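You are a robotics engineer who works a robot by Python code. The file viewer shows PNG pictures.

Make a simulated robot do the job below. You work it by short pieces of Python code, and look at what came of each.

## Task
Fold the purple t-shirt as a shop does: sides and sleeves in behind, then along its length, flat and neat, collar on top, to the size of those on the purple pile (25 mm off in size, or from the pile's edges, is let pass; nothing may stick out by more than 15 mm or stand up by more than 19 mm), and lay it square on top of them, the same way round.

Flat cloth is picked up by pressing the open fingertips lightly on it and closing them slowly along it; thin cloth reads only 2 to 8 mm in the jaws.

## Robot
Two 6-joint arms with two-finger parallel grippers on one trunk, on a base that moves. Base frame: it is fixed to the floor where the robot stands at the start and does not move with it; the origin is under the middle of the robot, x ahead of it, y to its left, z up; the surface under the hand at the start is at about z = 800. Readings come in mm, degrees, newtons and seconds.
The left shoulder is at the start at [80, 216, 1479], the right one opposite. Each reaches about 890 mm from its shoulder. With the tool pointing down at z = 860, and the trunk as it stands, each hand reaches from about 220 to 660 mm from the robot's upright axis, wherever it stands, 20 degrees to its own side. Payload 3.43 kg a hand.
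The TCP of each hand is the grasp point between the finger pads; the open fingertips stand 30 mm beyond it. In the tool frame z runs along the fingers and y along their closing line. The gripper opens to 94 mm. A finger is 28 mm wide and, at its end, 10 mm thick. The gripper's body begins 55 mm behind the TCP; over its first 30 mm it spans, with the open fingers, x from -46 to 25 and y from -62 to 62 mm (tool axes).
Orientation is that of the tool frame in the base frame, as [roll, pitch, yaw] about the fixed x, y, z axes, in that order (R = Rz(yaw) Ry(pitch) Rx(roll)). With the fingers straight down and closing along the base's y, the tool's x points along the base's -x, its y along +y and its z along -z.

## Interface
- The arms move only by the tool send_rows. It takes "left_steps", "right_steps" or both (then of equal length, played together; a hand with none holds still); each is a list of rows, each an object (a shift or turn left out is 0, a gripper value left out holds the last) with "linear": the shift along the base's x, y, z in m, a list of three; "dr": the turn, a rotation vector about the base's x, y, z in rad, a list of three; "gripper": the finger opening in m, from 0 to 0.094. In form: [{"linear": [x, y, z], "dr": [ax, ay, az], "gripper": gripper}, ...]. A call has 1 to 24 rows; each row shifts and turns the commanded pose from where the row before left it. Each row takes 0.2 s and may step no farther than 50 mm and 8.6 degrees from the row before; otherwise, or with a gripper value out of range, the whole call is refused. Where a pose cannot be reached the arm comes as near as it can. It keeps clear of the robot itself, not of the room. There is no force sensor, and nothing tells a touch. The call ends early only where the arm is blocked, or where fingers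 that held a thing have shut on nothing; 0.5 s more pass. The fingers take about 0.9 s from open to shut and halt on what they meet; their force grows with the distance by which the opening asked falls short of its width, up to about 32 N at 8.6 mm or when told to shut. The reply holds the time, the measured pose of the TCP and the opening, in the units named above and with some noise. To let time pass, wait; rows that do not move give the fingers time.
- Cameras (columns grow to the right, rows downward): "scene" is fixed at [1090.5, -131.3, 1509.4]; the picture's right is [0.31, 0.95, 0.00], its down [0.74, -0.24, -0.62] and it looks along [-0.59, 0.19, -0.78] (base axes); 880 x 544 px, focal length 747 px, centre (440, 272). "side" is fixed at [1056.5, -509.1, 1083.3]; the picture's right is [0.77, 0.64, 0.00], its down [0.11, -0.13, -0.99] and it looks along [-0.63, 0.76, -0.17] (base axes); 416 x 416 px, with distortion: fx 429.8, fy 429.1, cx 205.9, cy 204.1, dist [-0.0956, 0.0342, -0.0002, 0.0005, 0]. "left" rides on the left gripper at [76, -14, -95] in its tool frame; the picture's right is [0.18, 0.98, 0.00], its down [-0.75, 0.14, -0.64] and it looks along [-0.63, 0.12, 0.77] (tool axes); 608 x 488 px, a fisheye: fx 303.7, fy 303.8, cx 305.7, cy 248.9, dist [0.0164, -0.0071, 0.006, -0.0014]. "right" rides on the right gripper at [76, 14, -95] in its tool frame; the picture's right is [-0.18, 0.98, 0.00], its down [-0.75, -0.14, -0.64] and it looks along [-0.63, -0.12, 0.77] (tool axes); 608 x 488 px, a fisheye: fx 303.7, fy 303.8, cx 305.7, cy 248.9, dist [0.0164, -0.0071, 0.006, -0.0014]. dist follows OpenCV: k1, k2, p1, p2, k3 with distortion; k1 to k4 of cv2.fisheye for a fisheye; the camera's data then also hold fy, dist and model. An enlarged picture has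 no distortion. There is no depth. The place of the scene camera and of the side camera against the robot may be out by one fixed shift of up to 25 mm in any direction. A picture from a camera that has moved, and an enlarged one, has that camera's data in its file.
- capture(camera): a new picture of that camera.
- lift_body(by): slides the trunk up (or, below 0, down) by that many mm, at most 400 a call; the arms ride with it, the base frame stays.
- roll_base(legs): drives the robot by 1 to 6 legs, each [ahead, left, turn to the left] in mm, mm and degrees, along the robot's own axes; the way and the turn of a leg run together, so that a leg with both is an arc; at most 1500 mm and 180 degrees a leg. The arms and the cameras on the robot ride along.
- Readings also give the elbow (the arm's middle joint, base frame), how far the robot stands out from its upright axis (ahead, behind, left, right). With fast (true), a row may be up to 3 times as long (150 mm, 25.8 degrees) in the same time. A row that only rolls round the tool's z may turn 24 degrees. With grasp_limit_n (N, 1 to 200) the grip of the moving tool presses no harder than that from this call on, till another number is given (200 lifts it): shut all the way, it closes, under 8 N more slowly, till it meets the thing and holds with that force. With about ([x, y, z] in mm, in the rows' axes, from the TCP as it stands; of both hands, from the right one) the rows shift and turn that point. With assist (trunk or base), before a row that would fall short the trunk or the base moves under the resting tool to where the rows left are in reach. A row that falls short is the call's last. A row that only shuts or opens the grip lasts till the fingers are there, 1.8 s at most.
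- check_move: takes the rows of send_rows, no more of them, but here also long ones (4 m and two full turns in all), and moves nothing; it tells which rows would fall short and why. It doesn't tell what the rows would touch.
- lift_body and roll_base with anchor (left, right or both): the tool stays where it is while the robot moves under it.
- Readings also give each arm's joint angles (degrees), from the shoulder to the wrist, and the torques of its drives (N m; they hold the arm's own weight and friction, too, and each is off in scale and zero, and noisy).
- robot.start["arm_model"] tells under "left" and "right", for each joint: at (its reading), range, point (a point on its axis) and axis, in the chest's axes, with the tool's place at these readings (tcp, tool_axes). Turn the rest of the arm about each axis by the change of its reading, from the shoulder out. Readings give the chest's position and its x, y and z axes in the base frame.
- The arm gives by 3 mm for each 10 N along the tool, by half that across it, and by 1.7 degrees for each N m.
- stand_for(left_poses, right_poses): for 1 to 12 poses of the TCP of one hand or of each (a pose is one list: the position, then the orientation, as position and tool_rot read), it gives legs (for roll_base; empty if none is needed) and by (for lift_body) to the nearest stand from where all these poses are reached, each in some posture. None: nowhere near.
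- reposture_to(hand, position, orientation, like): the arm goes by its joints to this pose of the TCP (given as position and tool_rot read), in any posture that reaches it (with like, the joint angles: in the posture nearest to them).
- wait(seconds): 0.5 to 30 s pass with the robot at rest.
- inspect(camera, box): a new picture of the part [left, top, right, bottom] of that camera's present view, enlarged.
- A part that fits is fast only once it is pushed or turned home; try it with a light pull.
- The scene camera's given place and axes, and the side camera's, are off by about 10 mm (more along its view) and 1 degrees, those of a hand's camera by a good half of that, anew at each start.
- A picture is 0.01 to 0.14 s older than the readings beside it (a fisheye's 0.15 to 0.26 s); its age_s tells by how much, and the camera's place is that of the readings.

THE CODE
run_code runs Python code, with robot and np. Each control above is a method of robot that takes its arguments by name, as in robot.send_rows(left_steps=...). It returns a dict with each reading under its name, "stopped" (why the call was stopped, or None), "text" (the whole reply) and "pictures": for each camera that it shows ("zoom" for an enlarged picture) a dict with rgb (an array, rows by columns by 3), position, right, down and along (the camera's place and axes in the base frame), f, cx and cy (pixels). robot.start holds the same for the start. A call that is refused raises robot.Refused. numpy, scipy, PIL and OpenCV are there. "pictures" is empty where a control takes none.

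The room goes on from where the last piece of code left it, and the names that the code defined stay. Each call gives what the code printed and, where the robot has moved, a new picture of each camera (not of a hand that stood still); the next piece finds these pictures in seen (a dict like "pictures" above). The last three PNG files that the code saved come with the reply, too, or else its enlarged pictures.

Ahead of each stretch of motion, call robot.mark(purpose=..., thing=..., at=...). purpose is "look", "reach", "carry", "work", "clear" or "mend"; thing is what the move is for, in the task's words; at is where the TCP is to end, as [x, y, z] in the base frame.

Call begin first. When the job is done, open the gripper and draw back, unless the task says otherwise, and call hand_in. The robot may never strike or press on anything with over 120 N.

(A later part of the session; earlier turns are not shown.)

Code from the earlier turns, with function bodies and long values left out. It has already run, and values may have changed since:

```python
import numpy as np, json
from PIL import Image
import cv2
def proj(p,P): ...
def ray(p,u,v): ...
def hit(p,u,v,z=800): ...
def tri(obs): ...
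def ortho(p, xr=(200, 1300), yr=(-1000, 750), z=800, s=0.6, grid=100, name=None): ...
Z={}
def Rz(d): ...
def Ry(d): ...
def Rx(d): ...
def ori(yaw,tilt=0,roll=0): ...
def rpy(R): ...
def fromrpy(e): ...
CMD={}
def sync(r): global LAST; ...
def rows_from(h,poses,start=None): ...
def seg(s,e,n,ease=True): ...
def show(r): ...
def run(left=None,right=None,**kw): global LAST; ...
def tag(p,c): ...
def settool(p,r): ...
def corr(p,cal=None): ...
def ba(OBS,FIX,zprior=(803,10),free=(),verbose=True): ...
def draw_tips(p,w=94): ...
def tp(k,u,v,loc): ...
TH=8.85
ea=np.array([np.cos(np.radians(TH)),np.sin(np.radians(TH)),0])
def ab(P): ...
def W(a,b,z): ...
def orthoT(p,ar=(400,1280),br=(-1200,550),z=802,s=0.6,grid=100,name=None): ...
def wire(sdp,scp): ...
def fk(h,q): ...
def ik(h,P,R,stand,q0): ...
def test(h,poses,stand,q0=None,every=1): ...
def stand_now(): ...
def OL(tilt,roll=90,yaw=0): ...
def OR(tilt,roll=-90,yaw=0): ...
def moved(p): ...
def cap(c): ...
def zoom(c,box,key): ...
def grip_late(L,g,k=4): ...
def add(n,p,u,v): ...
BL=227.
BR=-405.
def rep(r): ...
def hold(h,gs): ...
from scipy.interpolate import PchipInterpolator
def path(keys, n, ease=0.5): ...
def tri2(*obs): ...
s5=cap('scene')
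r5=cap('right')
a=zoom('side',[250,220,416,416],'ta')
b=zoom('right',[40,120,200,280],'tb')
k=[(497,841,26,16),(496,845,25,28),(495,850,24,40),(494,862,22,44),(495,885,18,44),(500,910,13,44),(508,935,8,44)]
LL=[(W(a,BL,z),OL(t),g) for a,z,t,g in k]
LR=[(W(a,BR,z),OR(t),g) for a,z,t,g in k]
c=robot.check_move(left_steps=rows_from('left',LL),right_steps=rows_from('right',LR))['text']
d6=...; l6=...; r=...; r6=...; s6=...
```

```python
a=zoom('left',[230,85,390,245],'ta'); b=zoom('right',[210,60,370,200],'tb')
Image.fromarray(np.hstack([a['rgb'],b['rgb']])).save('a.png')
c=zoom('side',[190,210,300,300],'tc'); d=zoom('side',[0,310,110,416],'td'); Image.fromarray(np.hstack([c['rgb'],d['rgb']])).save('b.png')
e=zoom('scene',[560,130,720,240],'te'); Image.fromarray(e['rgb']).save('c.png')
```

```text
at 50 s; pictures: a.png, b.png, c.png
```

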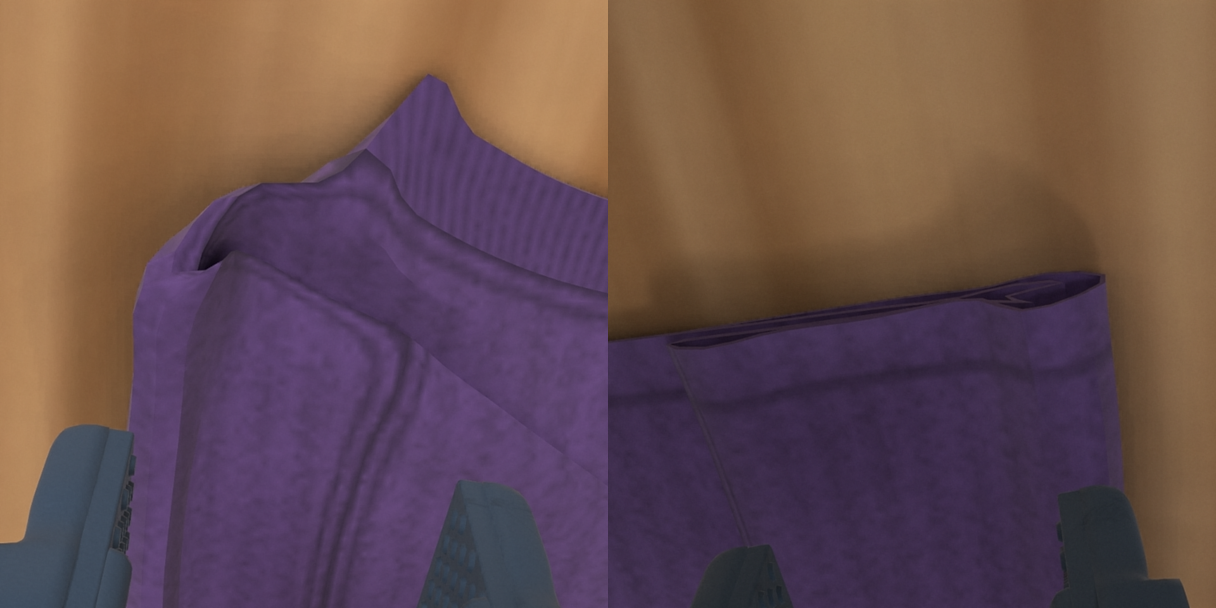

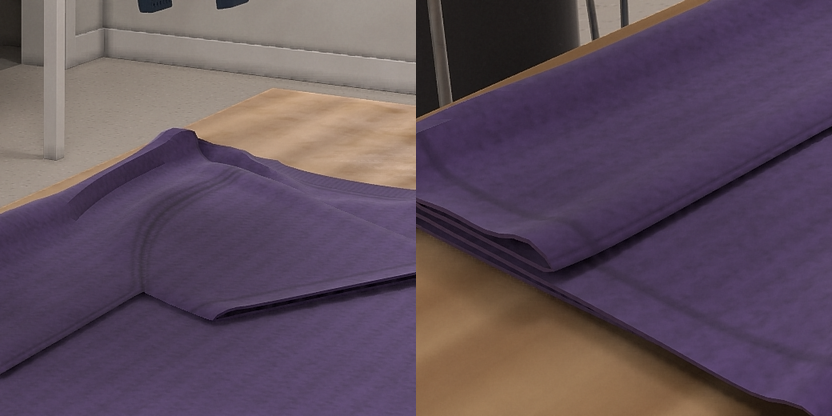

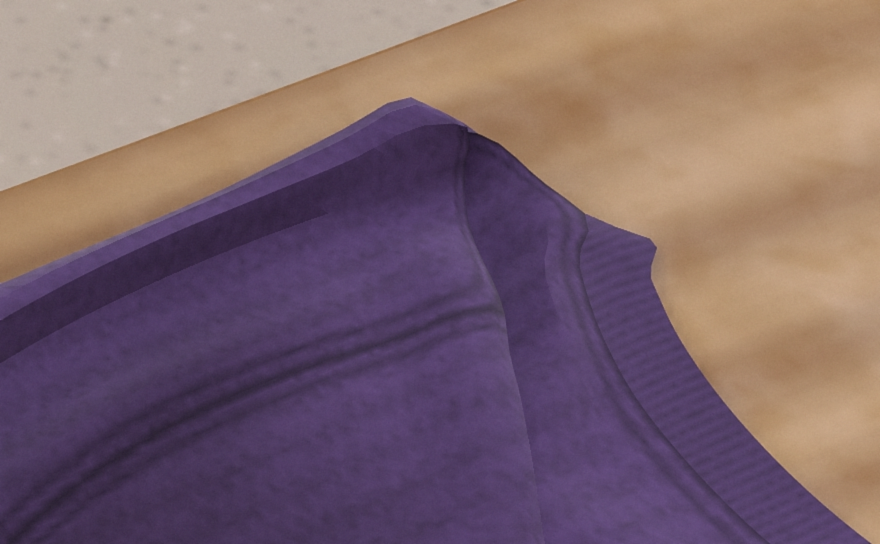

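```python
print('ridge',tri2((Z['ta'],200,271),(Z['te'],467,130),(Z['tc'],195,131)))
print('anchors',tri2((l6,197,142),(r6,412,207)),tri2((l6,176,228),(r6,439,117)))
print('T',tri2((l6,554,270),(s6,832,540)),'U',tri2((l6,487,322),(s6,655,525),(d6,398,319)),'arm',tri2((s6,646,474),(d6,372,310)))
print('hem far',ab(hit(corr(r6),56,175,803)).round(1),ab(hit(corr(r5),68,166,803)).round(1),'flap1 hem',tri2((r6,221,133),(s6,161,417)),'fold1 hem',tri2((r6,343,114),(s6,139,341)))
print('collar',tri2((l6,346,99),(s6,682,178)),tri2((l6,496,138),(s6,764,258)))
def arc(a0,b0,a1,b1,h,n,z0=830,z1=840):
    t=np.arange(1,n+1)/n; ph=np.pi*t
    return np.c_[(a0+a1)/2+(a0-a1)/2*np.cos(ph),b0+(b1-b0)*t,z0+(z1-z0)*t+h*np.sin(ph)]
for cz in (1270,1295):
    st=(W(270,-88,cz),TH); print('chest z',cz)
    A=arc(980,95,560,95,170,6); T=[15,25,30,28,20,12]
    test('left',[(W(980,95,870),OL(0)),(W(980,95,830),OL(0))]+[(W(*p),OL(t)) for p,t in zip(A,T)],st,q0=[0,60,0,40,0,-100,-90])
    A=arc(850,-405,690,-405,60,4); T=[10,15,15,12]
    test('right',[(W(850,-405,870),OR(0)),(W(850,-405,830),OR(0))]+[(W(*p),OR(t)) for p,t in zip(A,T)],st,q0=[0,60,0,40,0,-100,-90])
```

```text
ridge (array([507.8, 233.2, 822.1]), [3.3, 2.8, 0.5])
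anchors (array([355.3,  23. , 279.1]), [1.8, 1.8]) (array([ 283.6, -250.1,  284.8]), [3.0, 3.0])
T (array([989.7,  96.1, 804.7]), [1.4, 1.4]) U (array([906.5, -36.2, 802.6]), [0.3, 0.7, 0.9]) arm (array([863.1, -13.4, 799.9]), [1.2, 1.2])
hem far [ 846.6 -428.2  803. ] [ 859.9 -428.   803. ] flap1 hem (array([ 591.4, -421.7,  806.5]), [0.9, 0.9]) fold1 hem (array([ 488.7, -422. ,  808.2]), [0.7, 0.7])
collar (array([550.1, 268.6, 802.1]), [0.3, 0.3]) (array([704. , 269.1, 804.1]), [0.2, 0.2])
chest z 1270
left [980.  95. 870.] err 0.0 [ -3.  53.  43.  -0. -96. -87.] elbow [ 661.  112. 1081.]
left [980.  95. 830.] err 0.0 [ -3.  54.  33.  -0. -87. -87.] elbow [ 665.  111. 1089.]
left [952.  95. 917.] err 0.0 [  -3.   37.   79.   -1. -102.  -87.] elbow [ 599.  113. 1005.]
left [875.  95. 981.] err 0.0 [  -4.   26.  110.   -2. -111.  -87.] elbow [543. 113. 962.]
left [ 770.   95. 1005.] err 11.1 [  -6.   12.  136.   -3. -115.  -86.] elbow [461. 116. 923.]
left [665.  95. 984.] err 27.3 [  -9.   -3.  147.   -5. -115.  -84.] elbow [369. 125. 906.]
left [588.  95. 923.] err 33.4 [ -12.  -15.  147.   -5. -115.  -81.] elbow [292. 139. 911.]
left [560.  95. 840.] err 0.0 [ -11.  -27.  144.   -2. -105.  -80.] elbow [223. 152. 930.]
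right [ 850. -405.  870.] err 2.3 [  11.   29.   87.   -0. -115. -101.] elbow [ 553. -345.  971.]
right [ 850. -405.  830.] err 0.0 [  11.   27.   82.   -0. -109. -101.] elbow [ 544. -343.  965.]
right [ 827. -405.  875.] err 0.0 [  13.   21.  101.    2. -111. -102.] elbow [ 508. -340.  944.]
right [ 770. -405.  895.] err 0.0 [  15.   12.  117.    4. -114. -103.] elbow [ 456. -333.  923.]
right [ 713. -405.  880.] err 0.0 [  18.    3.  126.    5. -114. -105.] elbow [ 402. -321.  910.]
right [ 690. -405.  840.] err 0.0 [  19.   -2.  123.    4. -110. -107.] elbow [ 373. -311.  907.]
chest z 1295
left [980.  95. 870.] err 0.0 [ -3.  53.  37.  -0. -90. -87.] elbow [ 662.  111. 1109.]
left [980.  95. 830.] err 0.0 [ -3.  58.  20.  -0. -78. -87.] elbow [ 677.  111. 1137.]
left [952.  95. 917.] err 0.0 [ -3.  36.  77.  -1. -98. -87.] elbow [ 593.  113. 1024.]
left [875.  95. 981.] err 0.0 [  -4.   24.  109.   -2. -108.  -87.] elbow [530. 114. 979.]
left [ 770.   95. 1005.] err 0.0 [  -6.   11.  134.   -3. -114.  -86.] elbow [453. 117. 946.]
left [665.  95. 984.] err 9.8 [  -9.   -5.  147.   -5. -115.  -84.] elbow [357. 127. 931.]
left [588.  95. 923.] err 17.7 [ -11.  -19.  147.   -4. -111.  -81.] elbow [269. 144. 940.]
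left [560.  95. 840.] err 0.0 [ -11.  -28.  140.   -2. -100.  -80.] elbow [214. 154. 958.]
right [ 850. -405.  870.] err 0.0 [  11.   28.   84.   -0. -112. -101.] elbow [ 547. -344.  992.]
right [ 850. -405.  830.] err 0.0 [  11.   26.   79.   -0. -105. -101.] elbow [ 540. -342.  987.]
right [ 827. -405.  875.] err 0.0 [  13.   19.   98.    2. -107. -102.] elbow [ 499. -338.  965.]
right [ 770. -405.  895.] err 0.0 [  15.   10.  115.    4. -110. -103.] elbow [ 444. -330.  944.]
right [ 713. -405.  880.] err 0.0 [  18.    1.  123.    5. -109. -106.] elbow [ 389. -317.  933.]
right [ 690. -405.  840.] err 0.0 [  19.   -4.  120.    4. -105. -107.] elbow [ 363. -308.  931.]
at 50 s; pictures: none, as the robot has not moved
```

```python
robot.mark(purpose='reach',thing='purple t-shirt',at=W(955,88,830).round().tolist())
LL=seg(CMD['left'],(W(826,88,1066),OL(0),None),10); LR=seg(CMD['right'],(W(693,-411,1066),OR(0),None),10)
c=robot.check_move(left_steps=rows_from('left',LL),right_steps=rows_from('right',LR))['text']; print(c)
if 'every' in c:
    r=run(LL,LR); rep(r)
    r7=cap('right'); l7=cap('left')
    r=robot.roll_base(legs=[[135,0,0]]); sync(r); rep(r)
    r8=cap('right'); l8=cap('left')
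    r=robot.lift_body(by=-198); sync(r); rep(r)
    r9=cap('right'); l9=cap('left')
    Image.fromarray(np.hstack([l8['rgb'],r8['rgb']])).save('a.png')
    a=orthoT(l9,(780,1050),(-50,230),z=804,s=2,grid=25); b=orthoT(r9,(680,950),(-500,-220),z=804,s=2,grid=25)
    Image.fromarray(np.hstack([a,b])).save('b.png')
```

```text
every row is in reach
left [ 825.5   87.8 1066.1] cmd [ 826.   88. 1066.] w 44.1 tq [-0.6, 27.17, 0.95, 10.19, -0.06, -0.02, 0.12]
right [ 693.  -411.3 1065.9] cmd [ 693. -411. 1066.] w 43.7 tq [-0.28, 16.16, -1.3, 6.62, 0.14, 0.06, 0.07]
stopped None t 52.2 chest [ 132.9  -86.8 1492.9]
left [ 963.4   87.8 1067.3] cmd [ 963.4   87.8 1067.3] w 44.1 tq [-0.96, 27.57, 0.94, 9.89, -0.12, 0.04, 0.09]
right [ 831.  -410.8 1066.3] cmd [ 831.  -410.8 1066.3] w 43.7 tq [-0.4, 16.26, -1.32, 6.49, 0.15, 0.05, 0.07]
stopped None t 54.5 chest [ 270.3  -86.7 1492.9]
left [964.9  87.3 869.1] cmd [964.9  87.3 869.1] w 44.1 tq [-0.85, 26.66, 0.46, 9.78, -0.14, -0.07, 0.13]
right [ 831.9 -411.2  868. ] cmd [ 831.9 -411.2  868. ] w 43.7 tq [-0.38, 16.17, -1.29, 6.51, 0.12, 0.06, 0.08]
stopped None t 57.5 chest [ 272.1  -86.9 1295.1]
at 57 s; pictures: scene, right, left, side, a.png, b.png
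```

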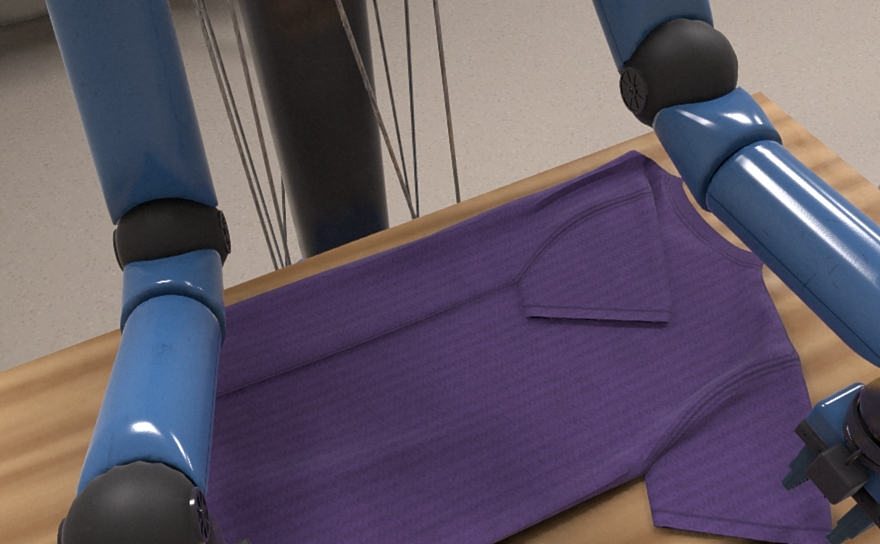

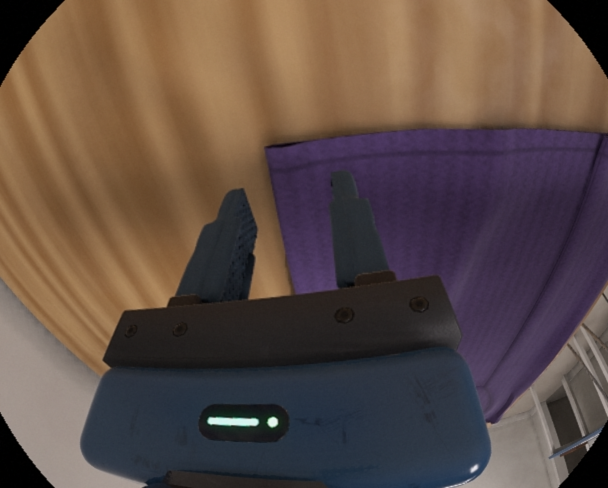

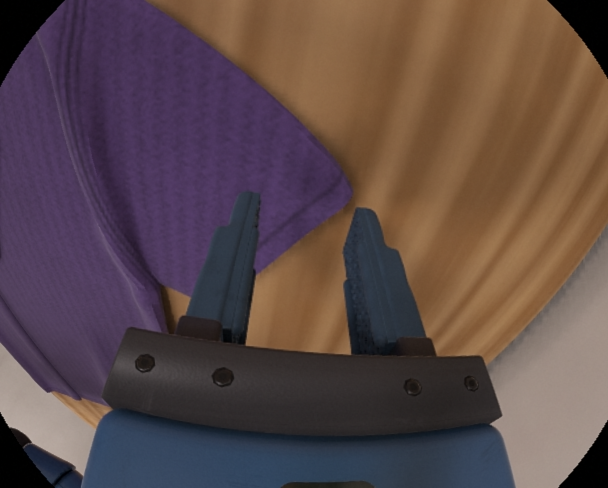

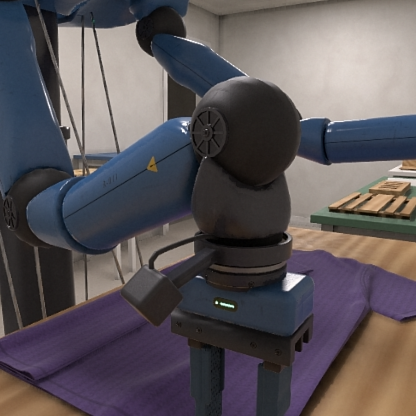

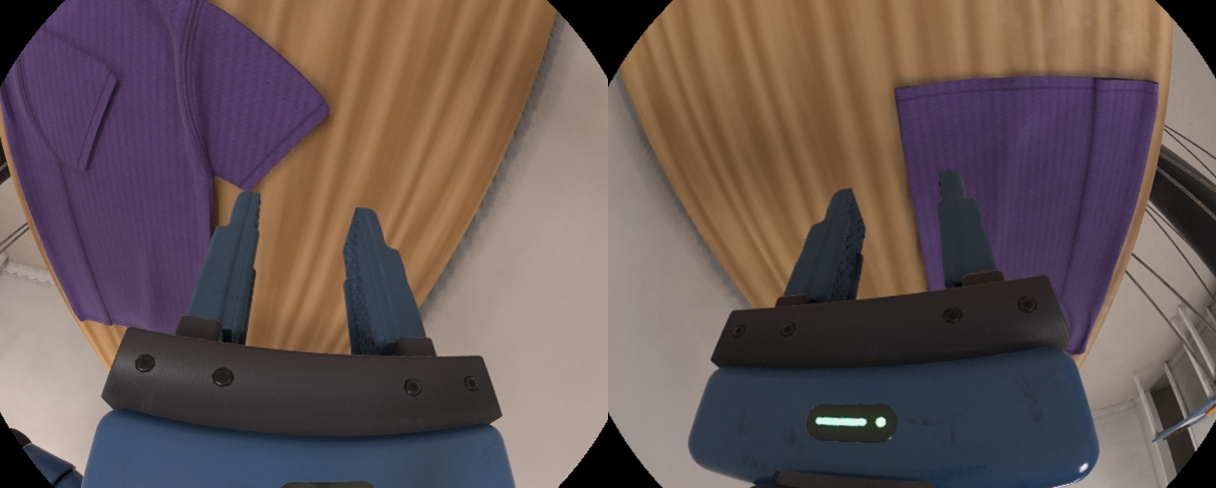

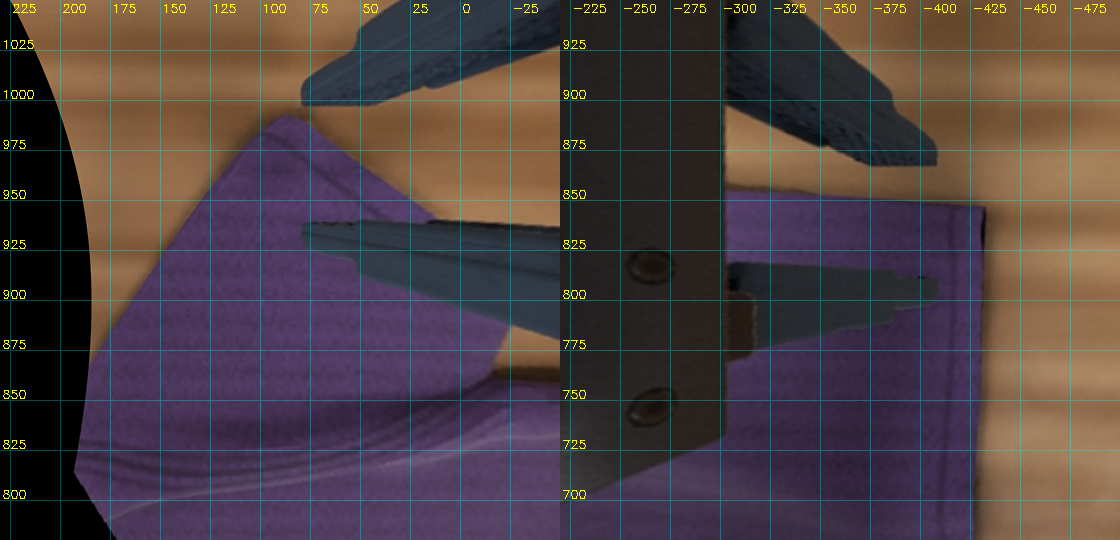

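```python
a=zoom('right',[250,90,410,210],'ta'); b=zoom('right',[400,70,608,220],'tb')
Image.fromarray(np.hstack([a['rgb'],b['rgb']])).save('a.png')
orthoT(r8,(450,950),(-480,-100),z=804,s=1.8,grid=50,name='b.png')
orthoT(l8,(450,1050),(-480,260),z=804,s=1.3,grid=50,name='c.png')
print(tri2((r9,266,147),(r8,288,88)),tri2((l9,352,192),(l8,329,112)))
```

```text
(array([ 844.4, -432.8,  807.8]), [0.8, 0.8]) (array([992.6,  87.2, 801.1]), [0.6, 0.6])
at 57 s; pictures: a.png, b.png, c.png
```

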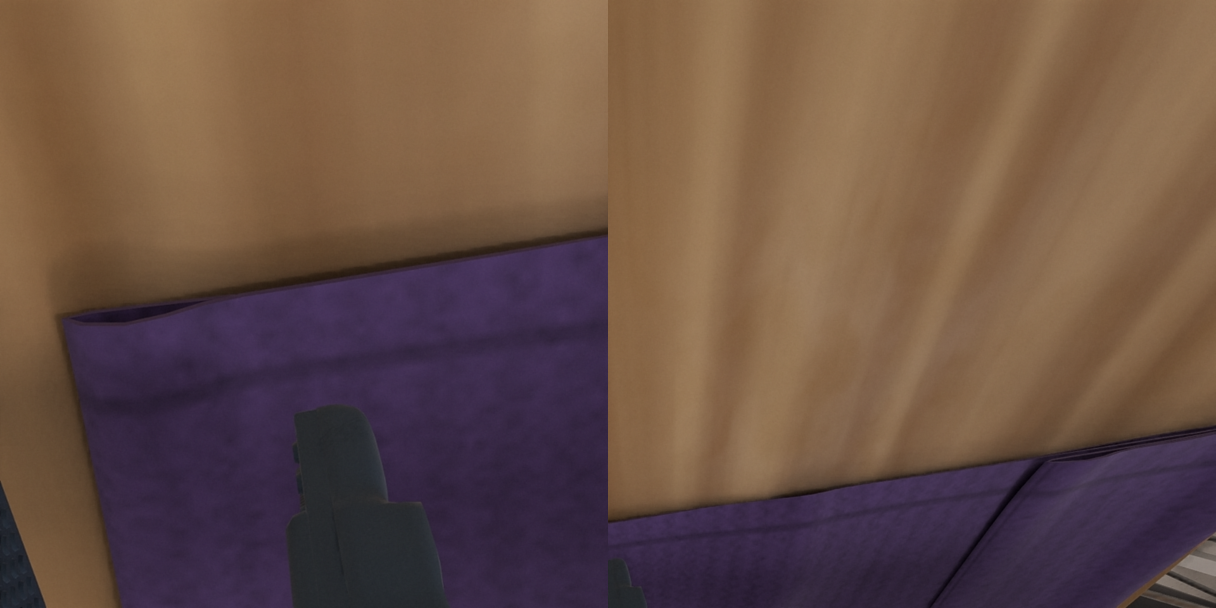

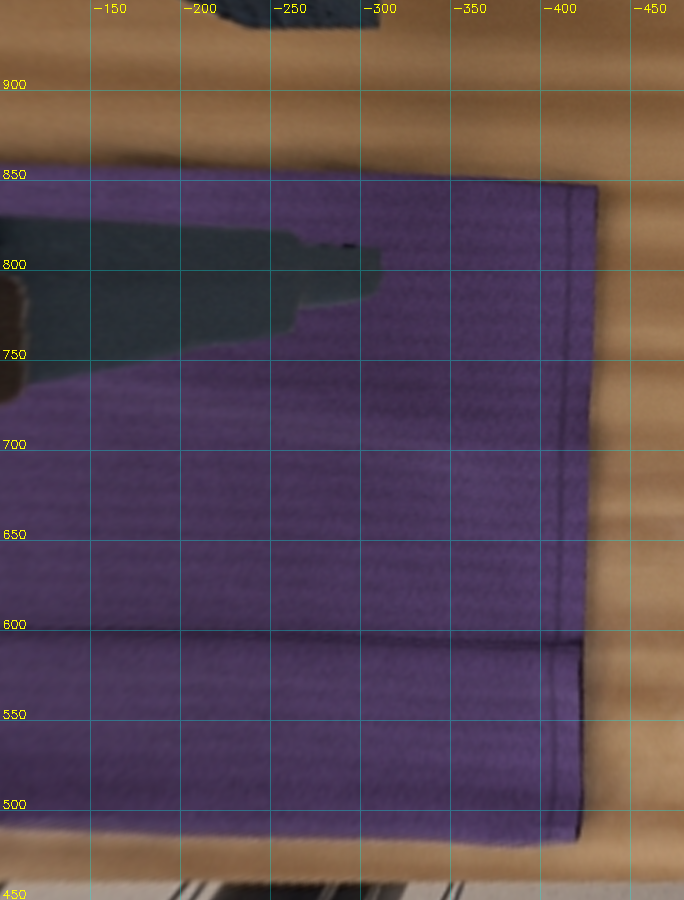

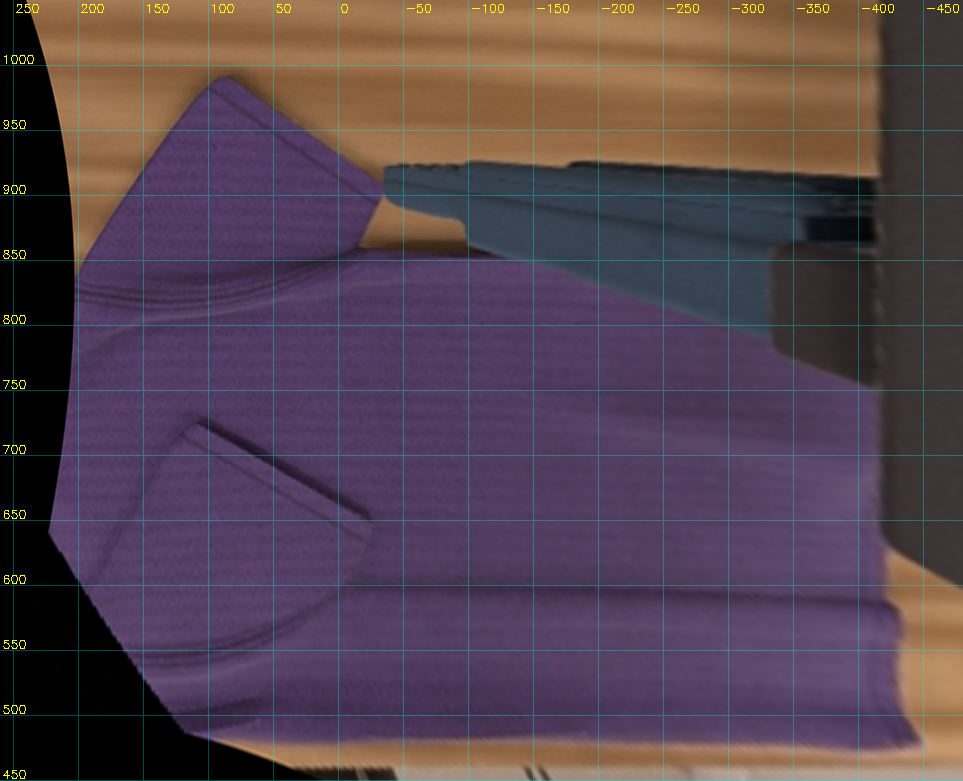

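```python
r=run(seg(CMD['left'],(W(959,85,830),OL(0),None),5),seg(CMD['right'],(W(812,-414,830),OR(0),None),5)); rep(r)
r10=cap('right'); l10=cap('left')
Image.fromarray(np.hstack([l10['rgb'],r10['rgb']])).save('a.png')
```

```text
left [959.5  85.8 832.4] cmd [959.  85. 830.] w 44.1 tq [-0.57, 22.86, 0.68, 6.73, -0.03, -0.07, 0.02]
right [ 812.5 -413.3  832.4] cmd [ 812. -414.  830.] w 43.7 tq [-0.17, 12.7, -1.3, 4.77, -0.04, -0.26, 0.08]
stopped None t 59.0 chest [ 271.1  -86.3 1295.3]
at 59 s; pictures: scene, right, left, side, a.png
```

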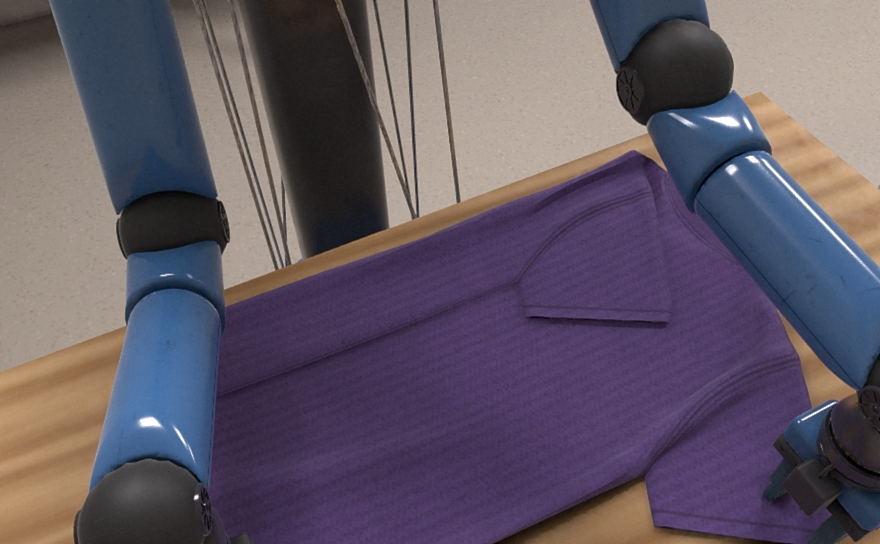

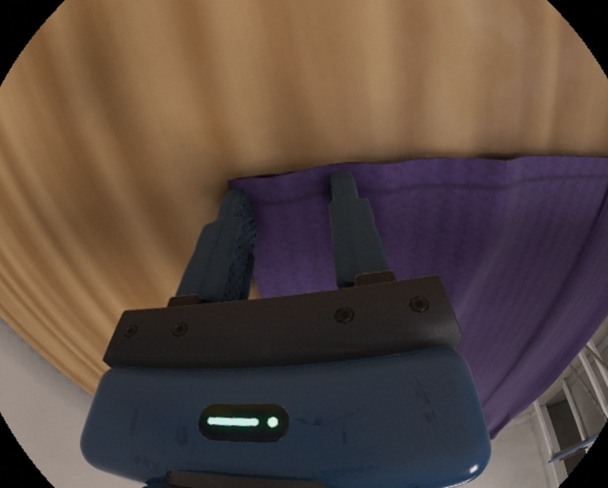

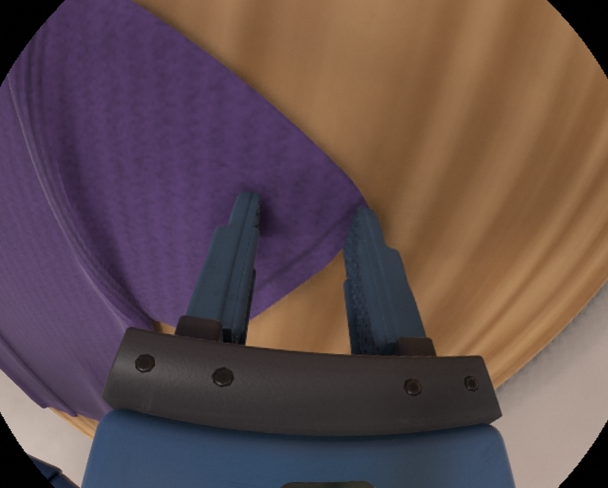

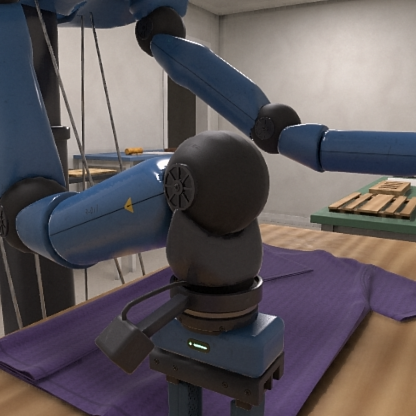

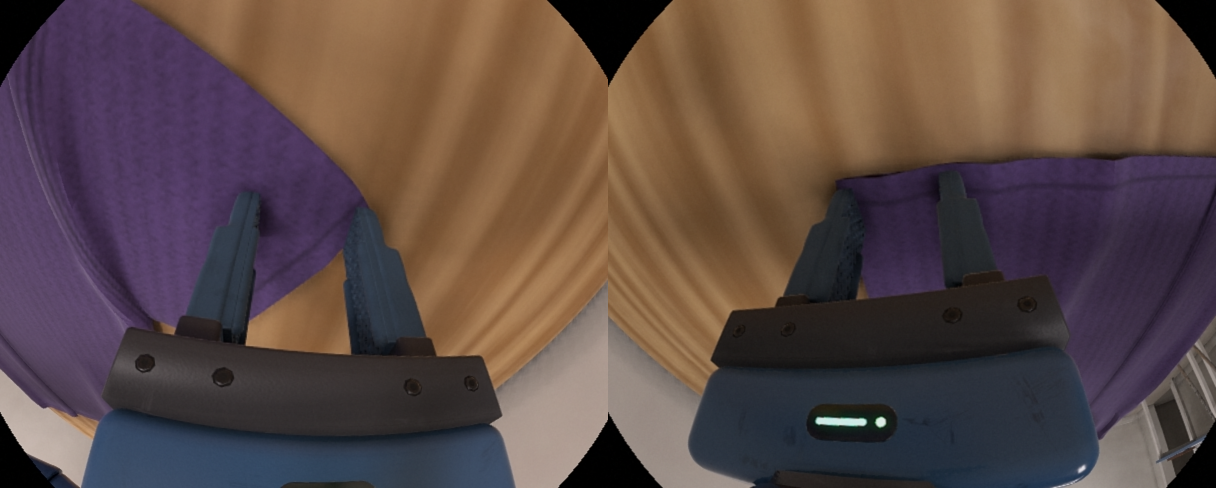

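```python
def pinch_rows(h,gs,shift):
    p,R,_=CMD[h]; n=len(gs)
    return [(p+np.asarray(shift)*(i+1)/n,R,g) for i,g in enumerate(gs)]
gs=[40,36,32,28,24,20,16,12,0,0,0,0]
r=run(pinch_rows('left',gs,6*ea),pinch_rows('right',gs,10*ea)); rep(r)
s11=cap('scene'); r11=cap('right'); l11=cap('left')
a=zoom('right',[200,110,400,270],'t'); b=zoom('left',[200,130,400,290],'t')
Image.fromarray(np.hstack([b['rgb'],a['rgb']])).save('a.png')
orthoT(s11,(440,1050),(-500,350),z=804,s=1.2,grid=50,name='o1.png')
```

```text
left [964.3  85.6 832.5] cmd [965.  85. 830.] w 3.8 tq [-0.75, 24.56, 1.02, 7.89, -0.22, 0.38, 0.15]
right [ 820.4 -413.8  832.5] cmd [ 822. -414.  830.] w 4.6 tq [-0.42, 14.66, -1.26, 5.38, 0.15, 0.34, 0.08]
stopped None t 67.9 chest [ 270.6  -86.9 1295.1]
at 68 s; pictures: scene, right, left, side, a.png, o1.png
```

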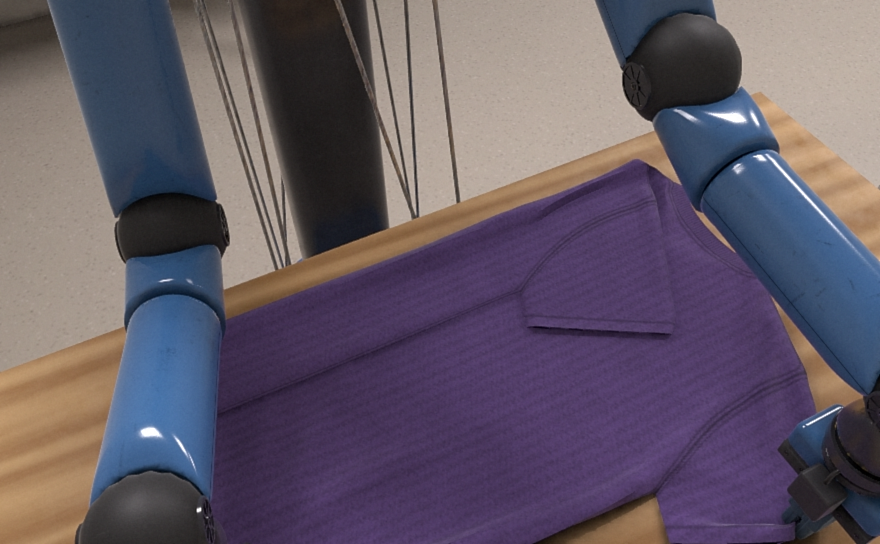

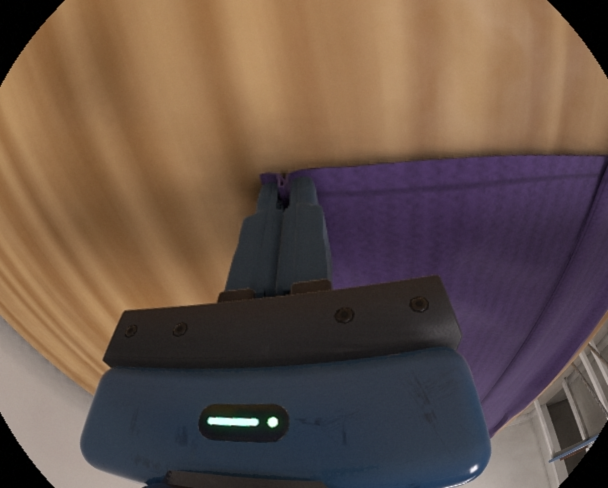

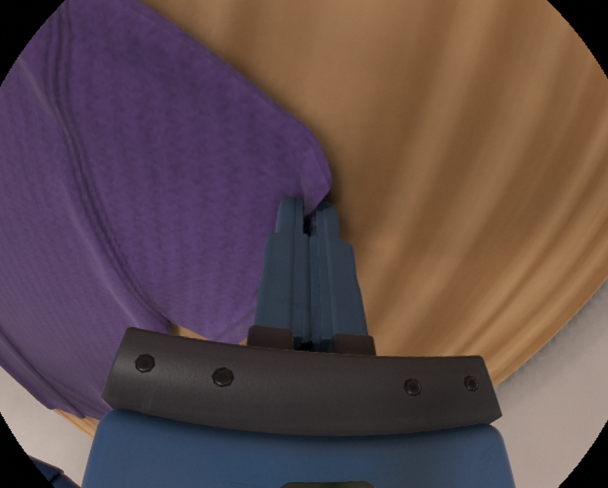

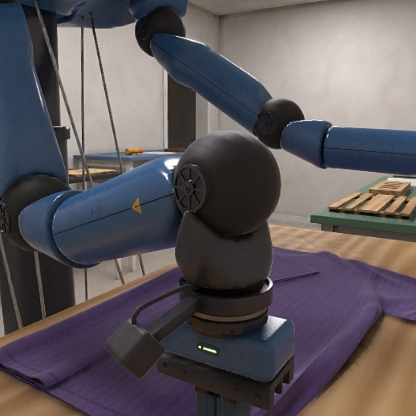

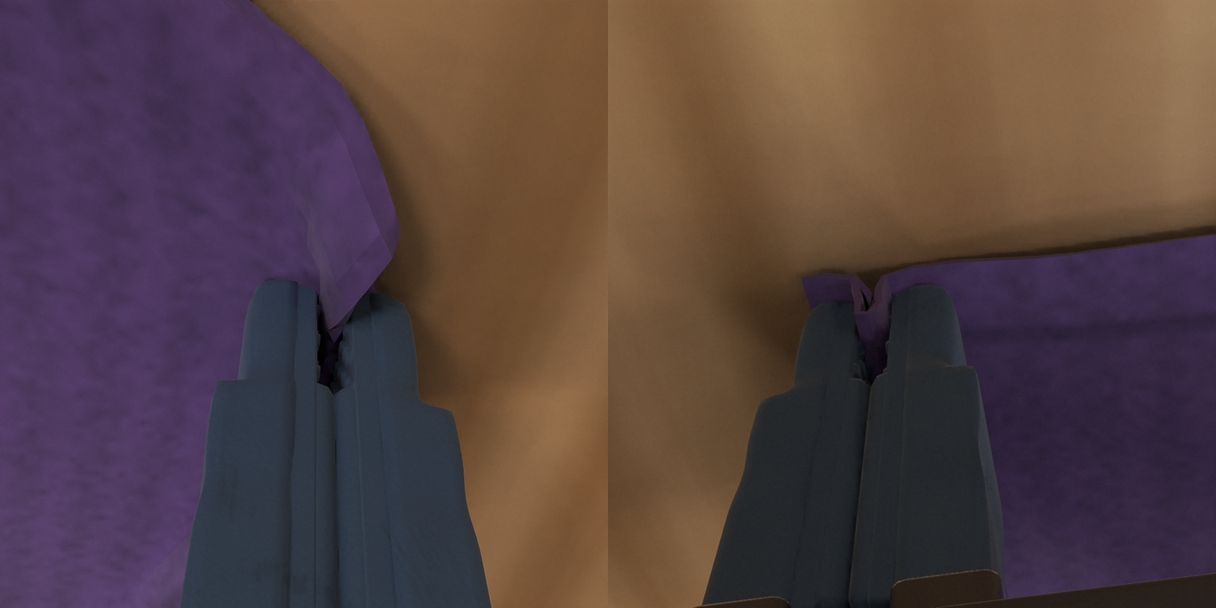

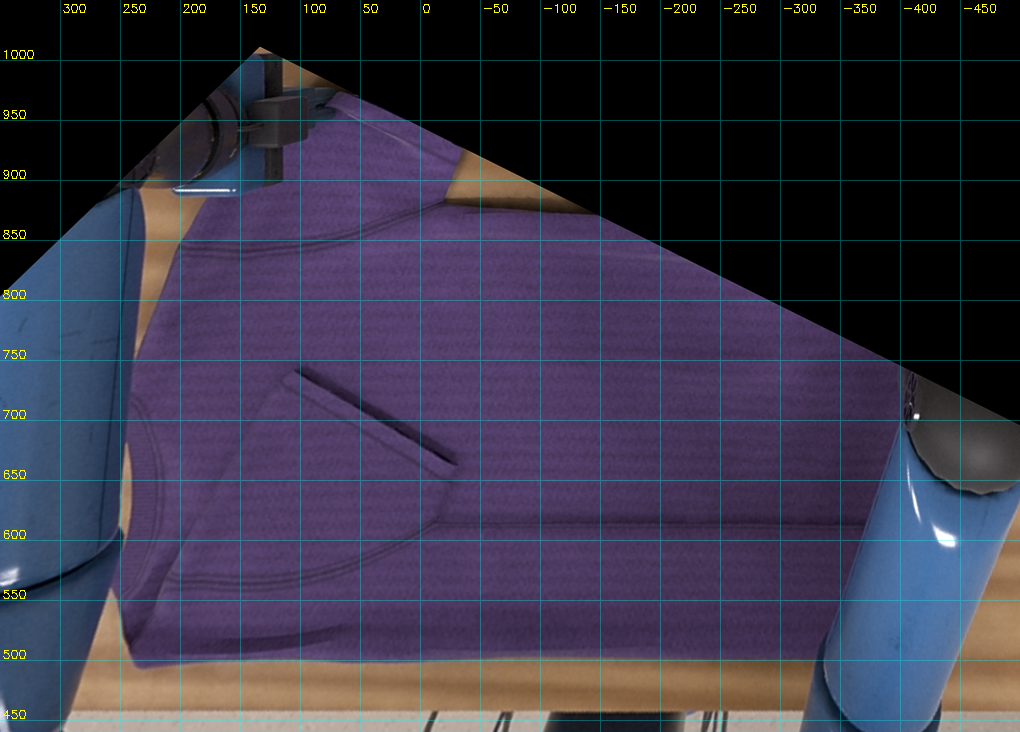

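```python
def tipposes(keys,n,O,ease=0.3,g=None):
    # keys: a,b,z of the fingertips, tilt; spaced by key index so that both hands keep step
    K=np.array(keys,float); t=np.arange(1,n+1)/n; t=(1-ease)*t+ease*(3*t*t-2*t**3)
    S=PchipInterpolator(np.linspace(0,1,len(K)),K,axis=0)(t); out=[]
    for a,b,z,*ang in S:
        R=O(*ang); out.append((W(a,b,z)-30*R[:,2],R,g))
    return out
kl=[(965,85,801,0),(957,86,850,5),(917,88,925,16),(852,91,980,27),(785,93,1000,33)]
kr=[(822,-414,801,0),(823,-414,820,3),(816,-415,845,8),(799,-416,866,14),(780,-416,874,18)]
LL=tipposes(kl,12,OL); LR=tipposes(kr,12,OR)
c=robot.check_move(left_steps=rows_from('left',LL),right_steps=rows_from('right',LR))['text']; print(c)
if 'every' in c:
    robot.mark(purpose='work',thing='purple t-shirt',at=W(603,88,845).round().tolist())
    r=run(LL,LR); rep(r)
    if not r['stopped']:
        r=robot.lift_body(by=195,anchor='both'); sync(r); rep(r)
```

```text
every row is in reach
left [ 767.9   93.7 1025.1] cmd [ 768.7   93.  1025.2] w 3.8 tq [-0.82, 14.48, 0.72, 7.12, -0.15, 0.49, 0.12]
right [ 771.  -416.8  902.4] cmd [ 770.7 -416.   902.5] w 4.6 tq [-0.43, 12.19, -1.22, 5.87, 0.12, 0.39, 0.07]
stopped None t 70.8 chest [ 272.   -86.8 1295.1]
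left [ 769.    93.8 1023.8] cmd [ 769.    93.8 1023.8] w 3.8 tq [-1.15, 9.98, 1.03, 10.94, -0.15, 0.48, 0.14]
right [ 771.3 -415.8  901.8] cmd [ 771.3 -415.8  901.8] w 4.6 tq [-0.41, 10.33, -1.23, 7.22, 0.1, 0.27, 0.12]
stopped None t 74.3 chest [ 272.3  -86.8 1489.5]
at 74 s; pictures: scene, right, left, side
```

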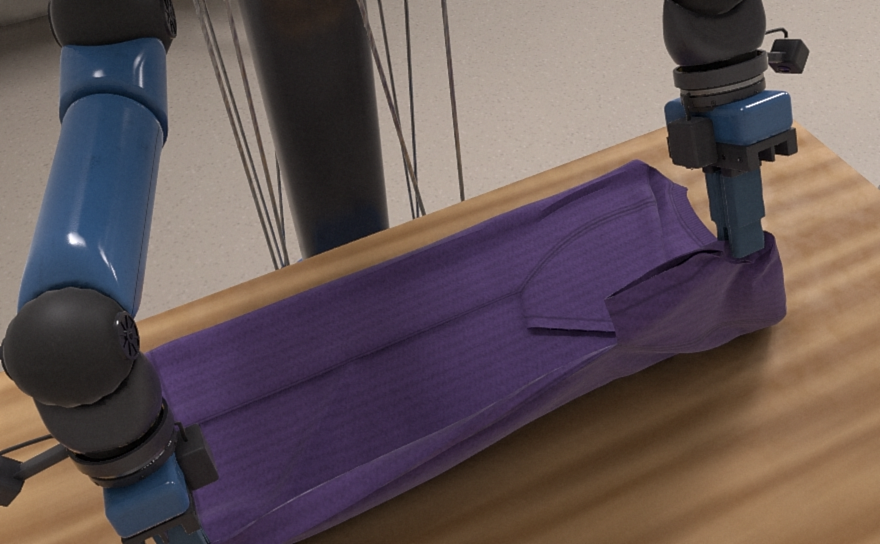

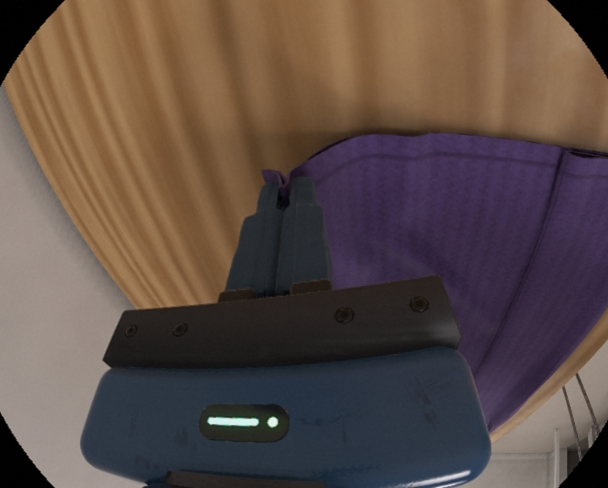

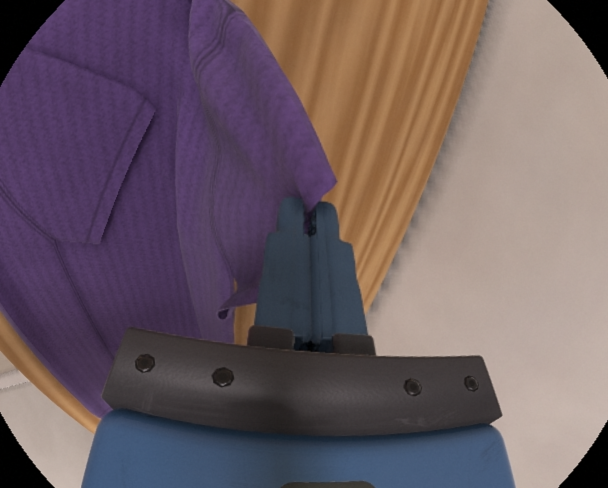

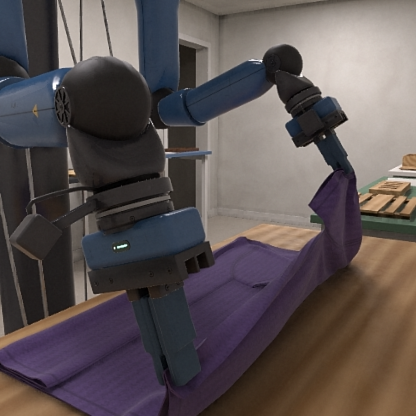

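```python
kl=[(785,93,1000,33),(718,93,979,30),(658,91,926,26),(620,88,866,22),(600,86,820,20)]
kr=[(780,-416,874,18),(761,-416,868,22),(746,-416,853,26),(736,-415,836,29),(731,-414,820,30)]
LL=tipposes(kl,13,OL); LR=tipposes(kr,13,OR)
c=robot.check_move(left_steps=rows_from('left',LL),right_steps=rows_from('right',LR))['text']; print(c)
if 'every' in c:
    r=run(LL,LR); rep(r)
    s12=cap('scene'); r12=cap('right'); l12=cap('left'); d12=cap('side')
    orthoT(s12,(440,900),(-500,350),z=810,s=1.2,grid=50,name='o1.png')
```

```text
every row is in reach
left [589.3  86.  849.1] cmd [589.7  86.  848.2] w 3.8 tq [-1.12, 0.16, 0.51, 9.57, -0.18, 0.27, 0.2]
right [ 715.1 -414.1  847. ] cmd [ 716. -414.  846.] w 4.6 tq [-0.09, 6.45, -1.17, 6.78, 0.4, 0.47, 0.04]
stopped None t 78.1 chest [ 272.4  -86.8 1489.5]
at 78 s; pictures: scene, right, left, side, o1.png
```

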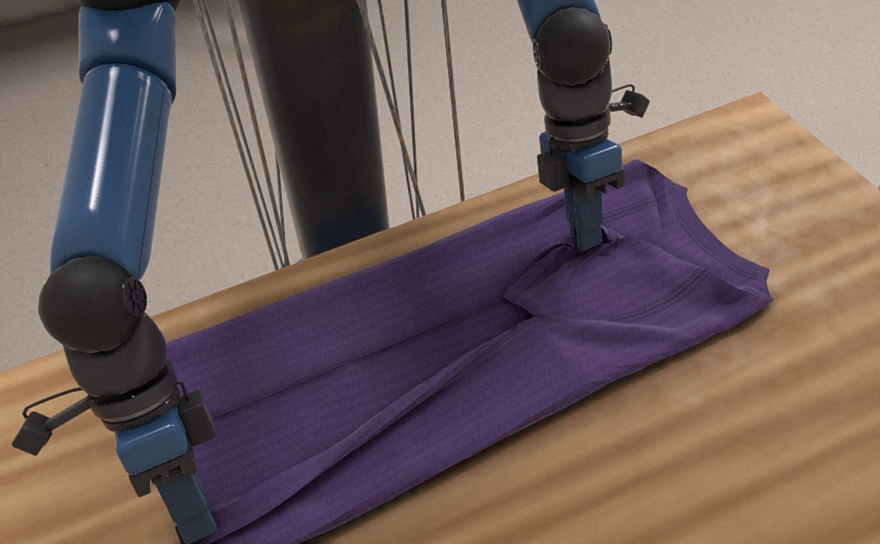

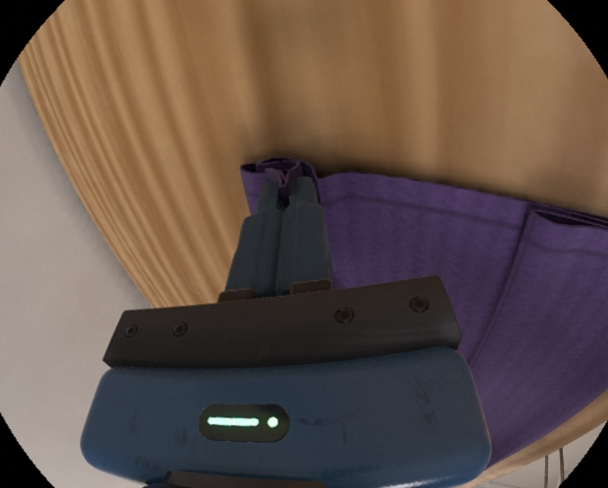

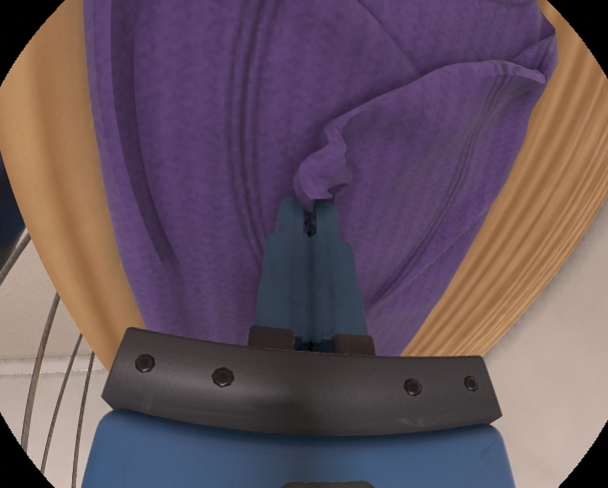

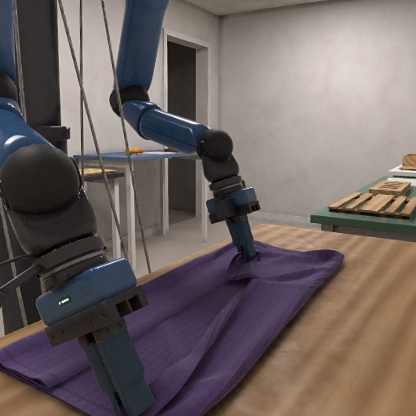

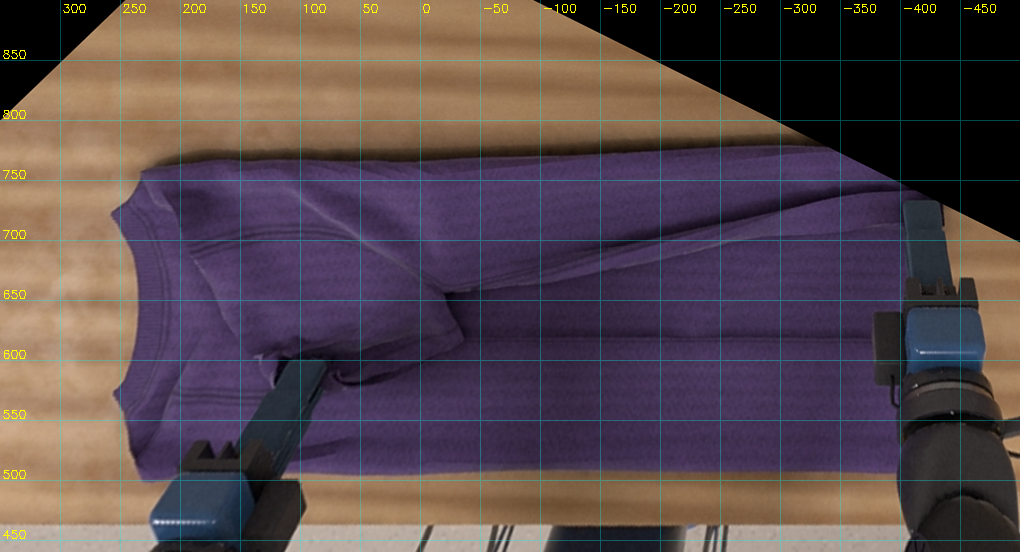

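```python
robot.mark(purpose='mend',thing='purple t-shirt',at=W(615,90,850).round().tolist())
kl=[(600,86,820,20),(628,88,876,22),(672,91,934,24),(732,93,974,24),(786,94,982,22)]
LL=tipposes(kl,9,OL)
kl=[(786,94,982,22),(742,94,964,24),(688,94,926,24),(647,93,872,22),(626,92,821,20)]
LL+=tipposes(kl,12,OL)
c=robot.check_move(left_steps=rows_from('left',LL))['text']; print(c)
if 'every' in c:
    r=run(LL,None); rep(r)
    s12=cap('scene'); r12=cap('right'); l12=cap('left'); d12=cap('side')
    orthoT(s12,(440,900),(-500,350),z=808,s=1.2,grid=50,name='o1.png')
```

```text
every row is in reach
left [615.   92.3 849.9] cmd [615.7  92.  849.2] w 3.8 tq [-0.29, 1.51, 0.29, 9.31, -0.09, 0.32, 0.06]
right [ 714.9 -413.9  846.9] cmd [ 716. -414.  846.] w 4.6 tq [-0.24, 6.81, -1.27, 6.62, 0.31, 0.52, 0.08]
stopped None t 82.8 chest [ 272.2  -86.8 1489.5]
at 83 s; pictures: scene, left, side, o1.png
```

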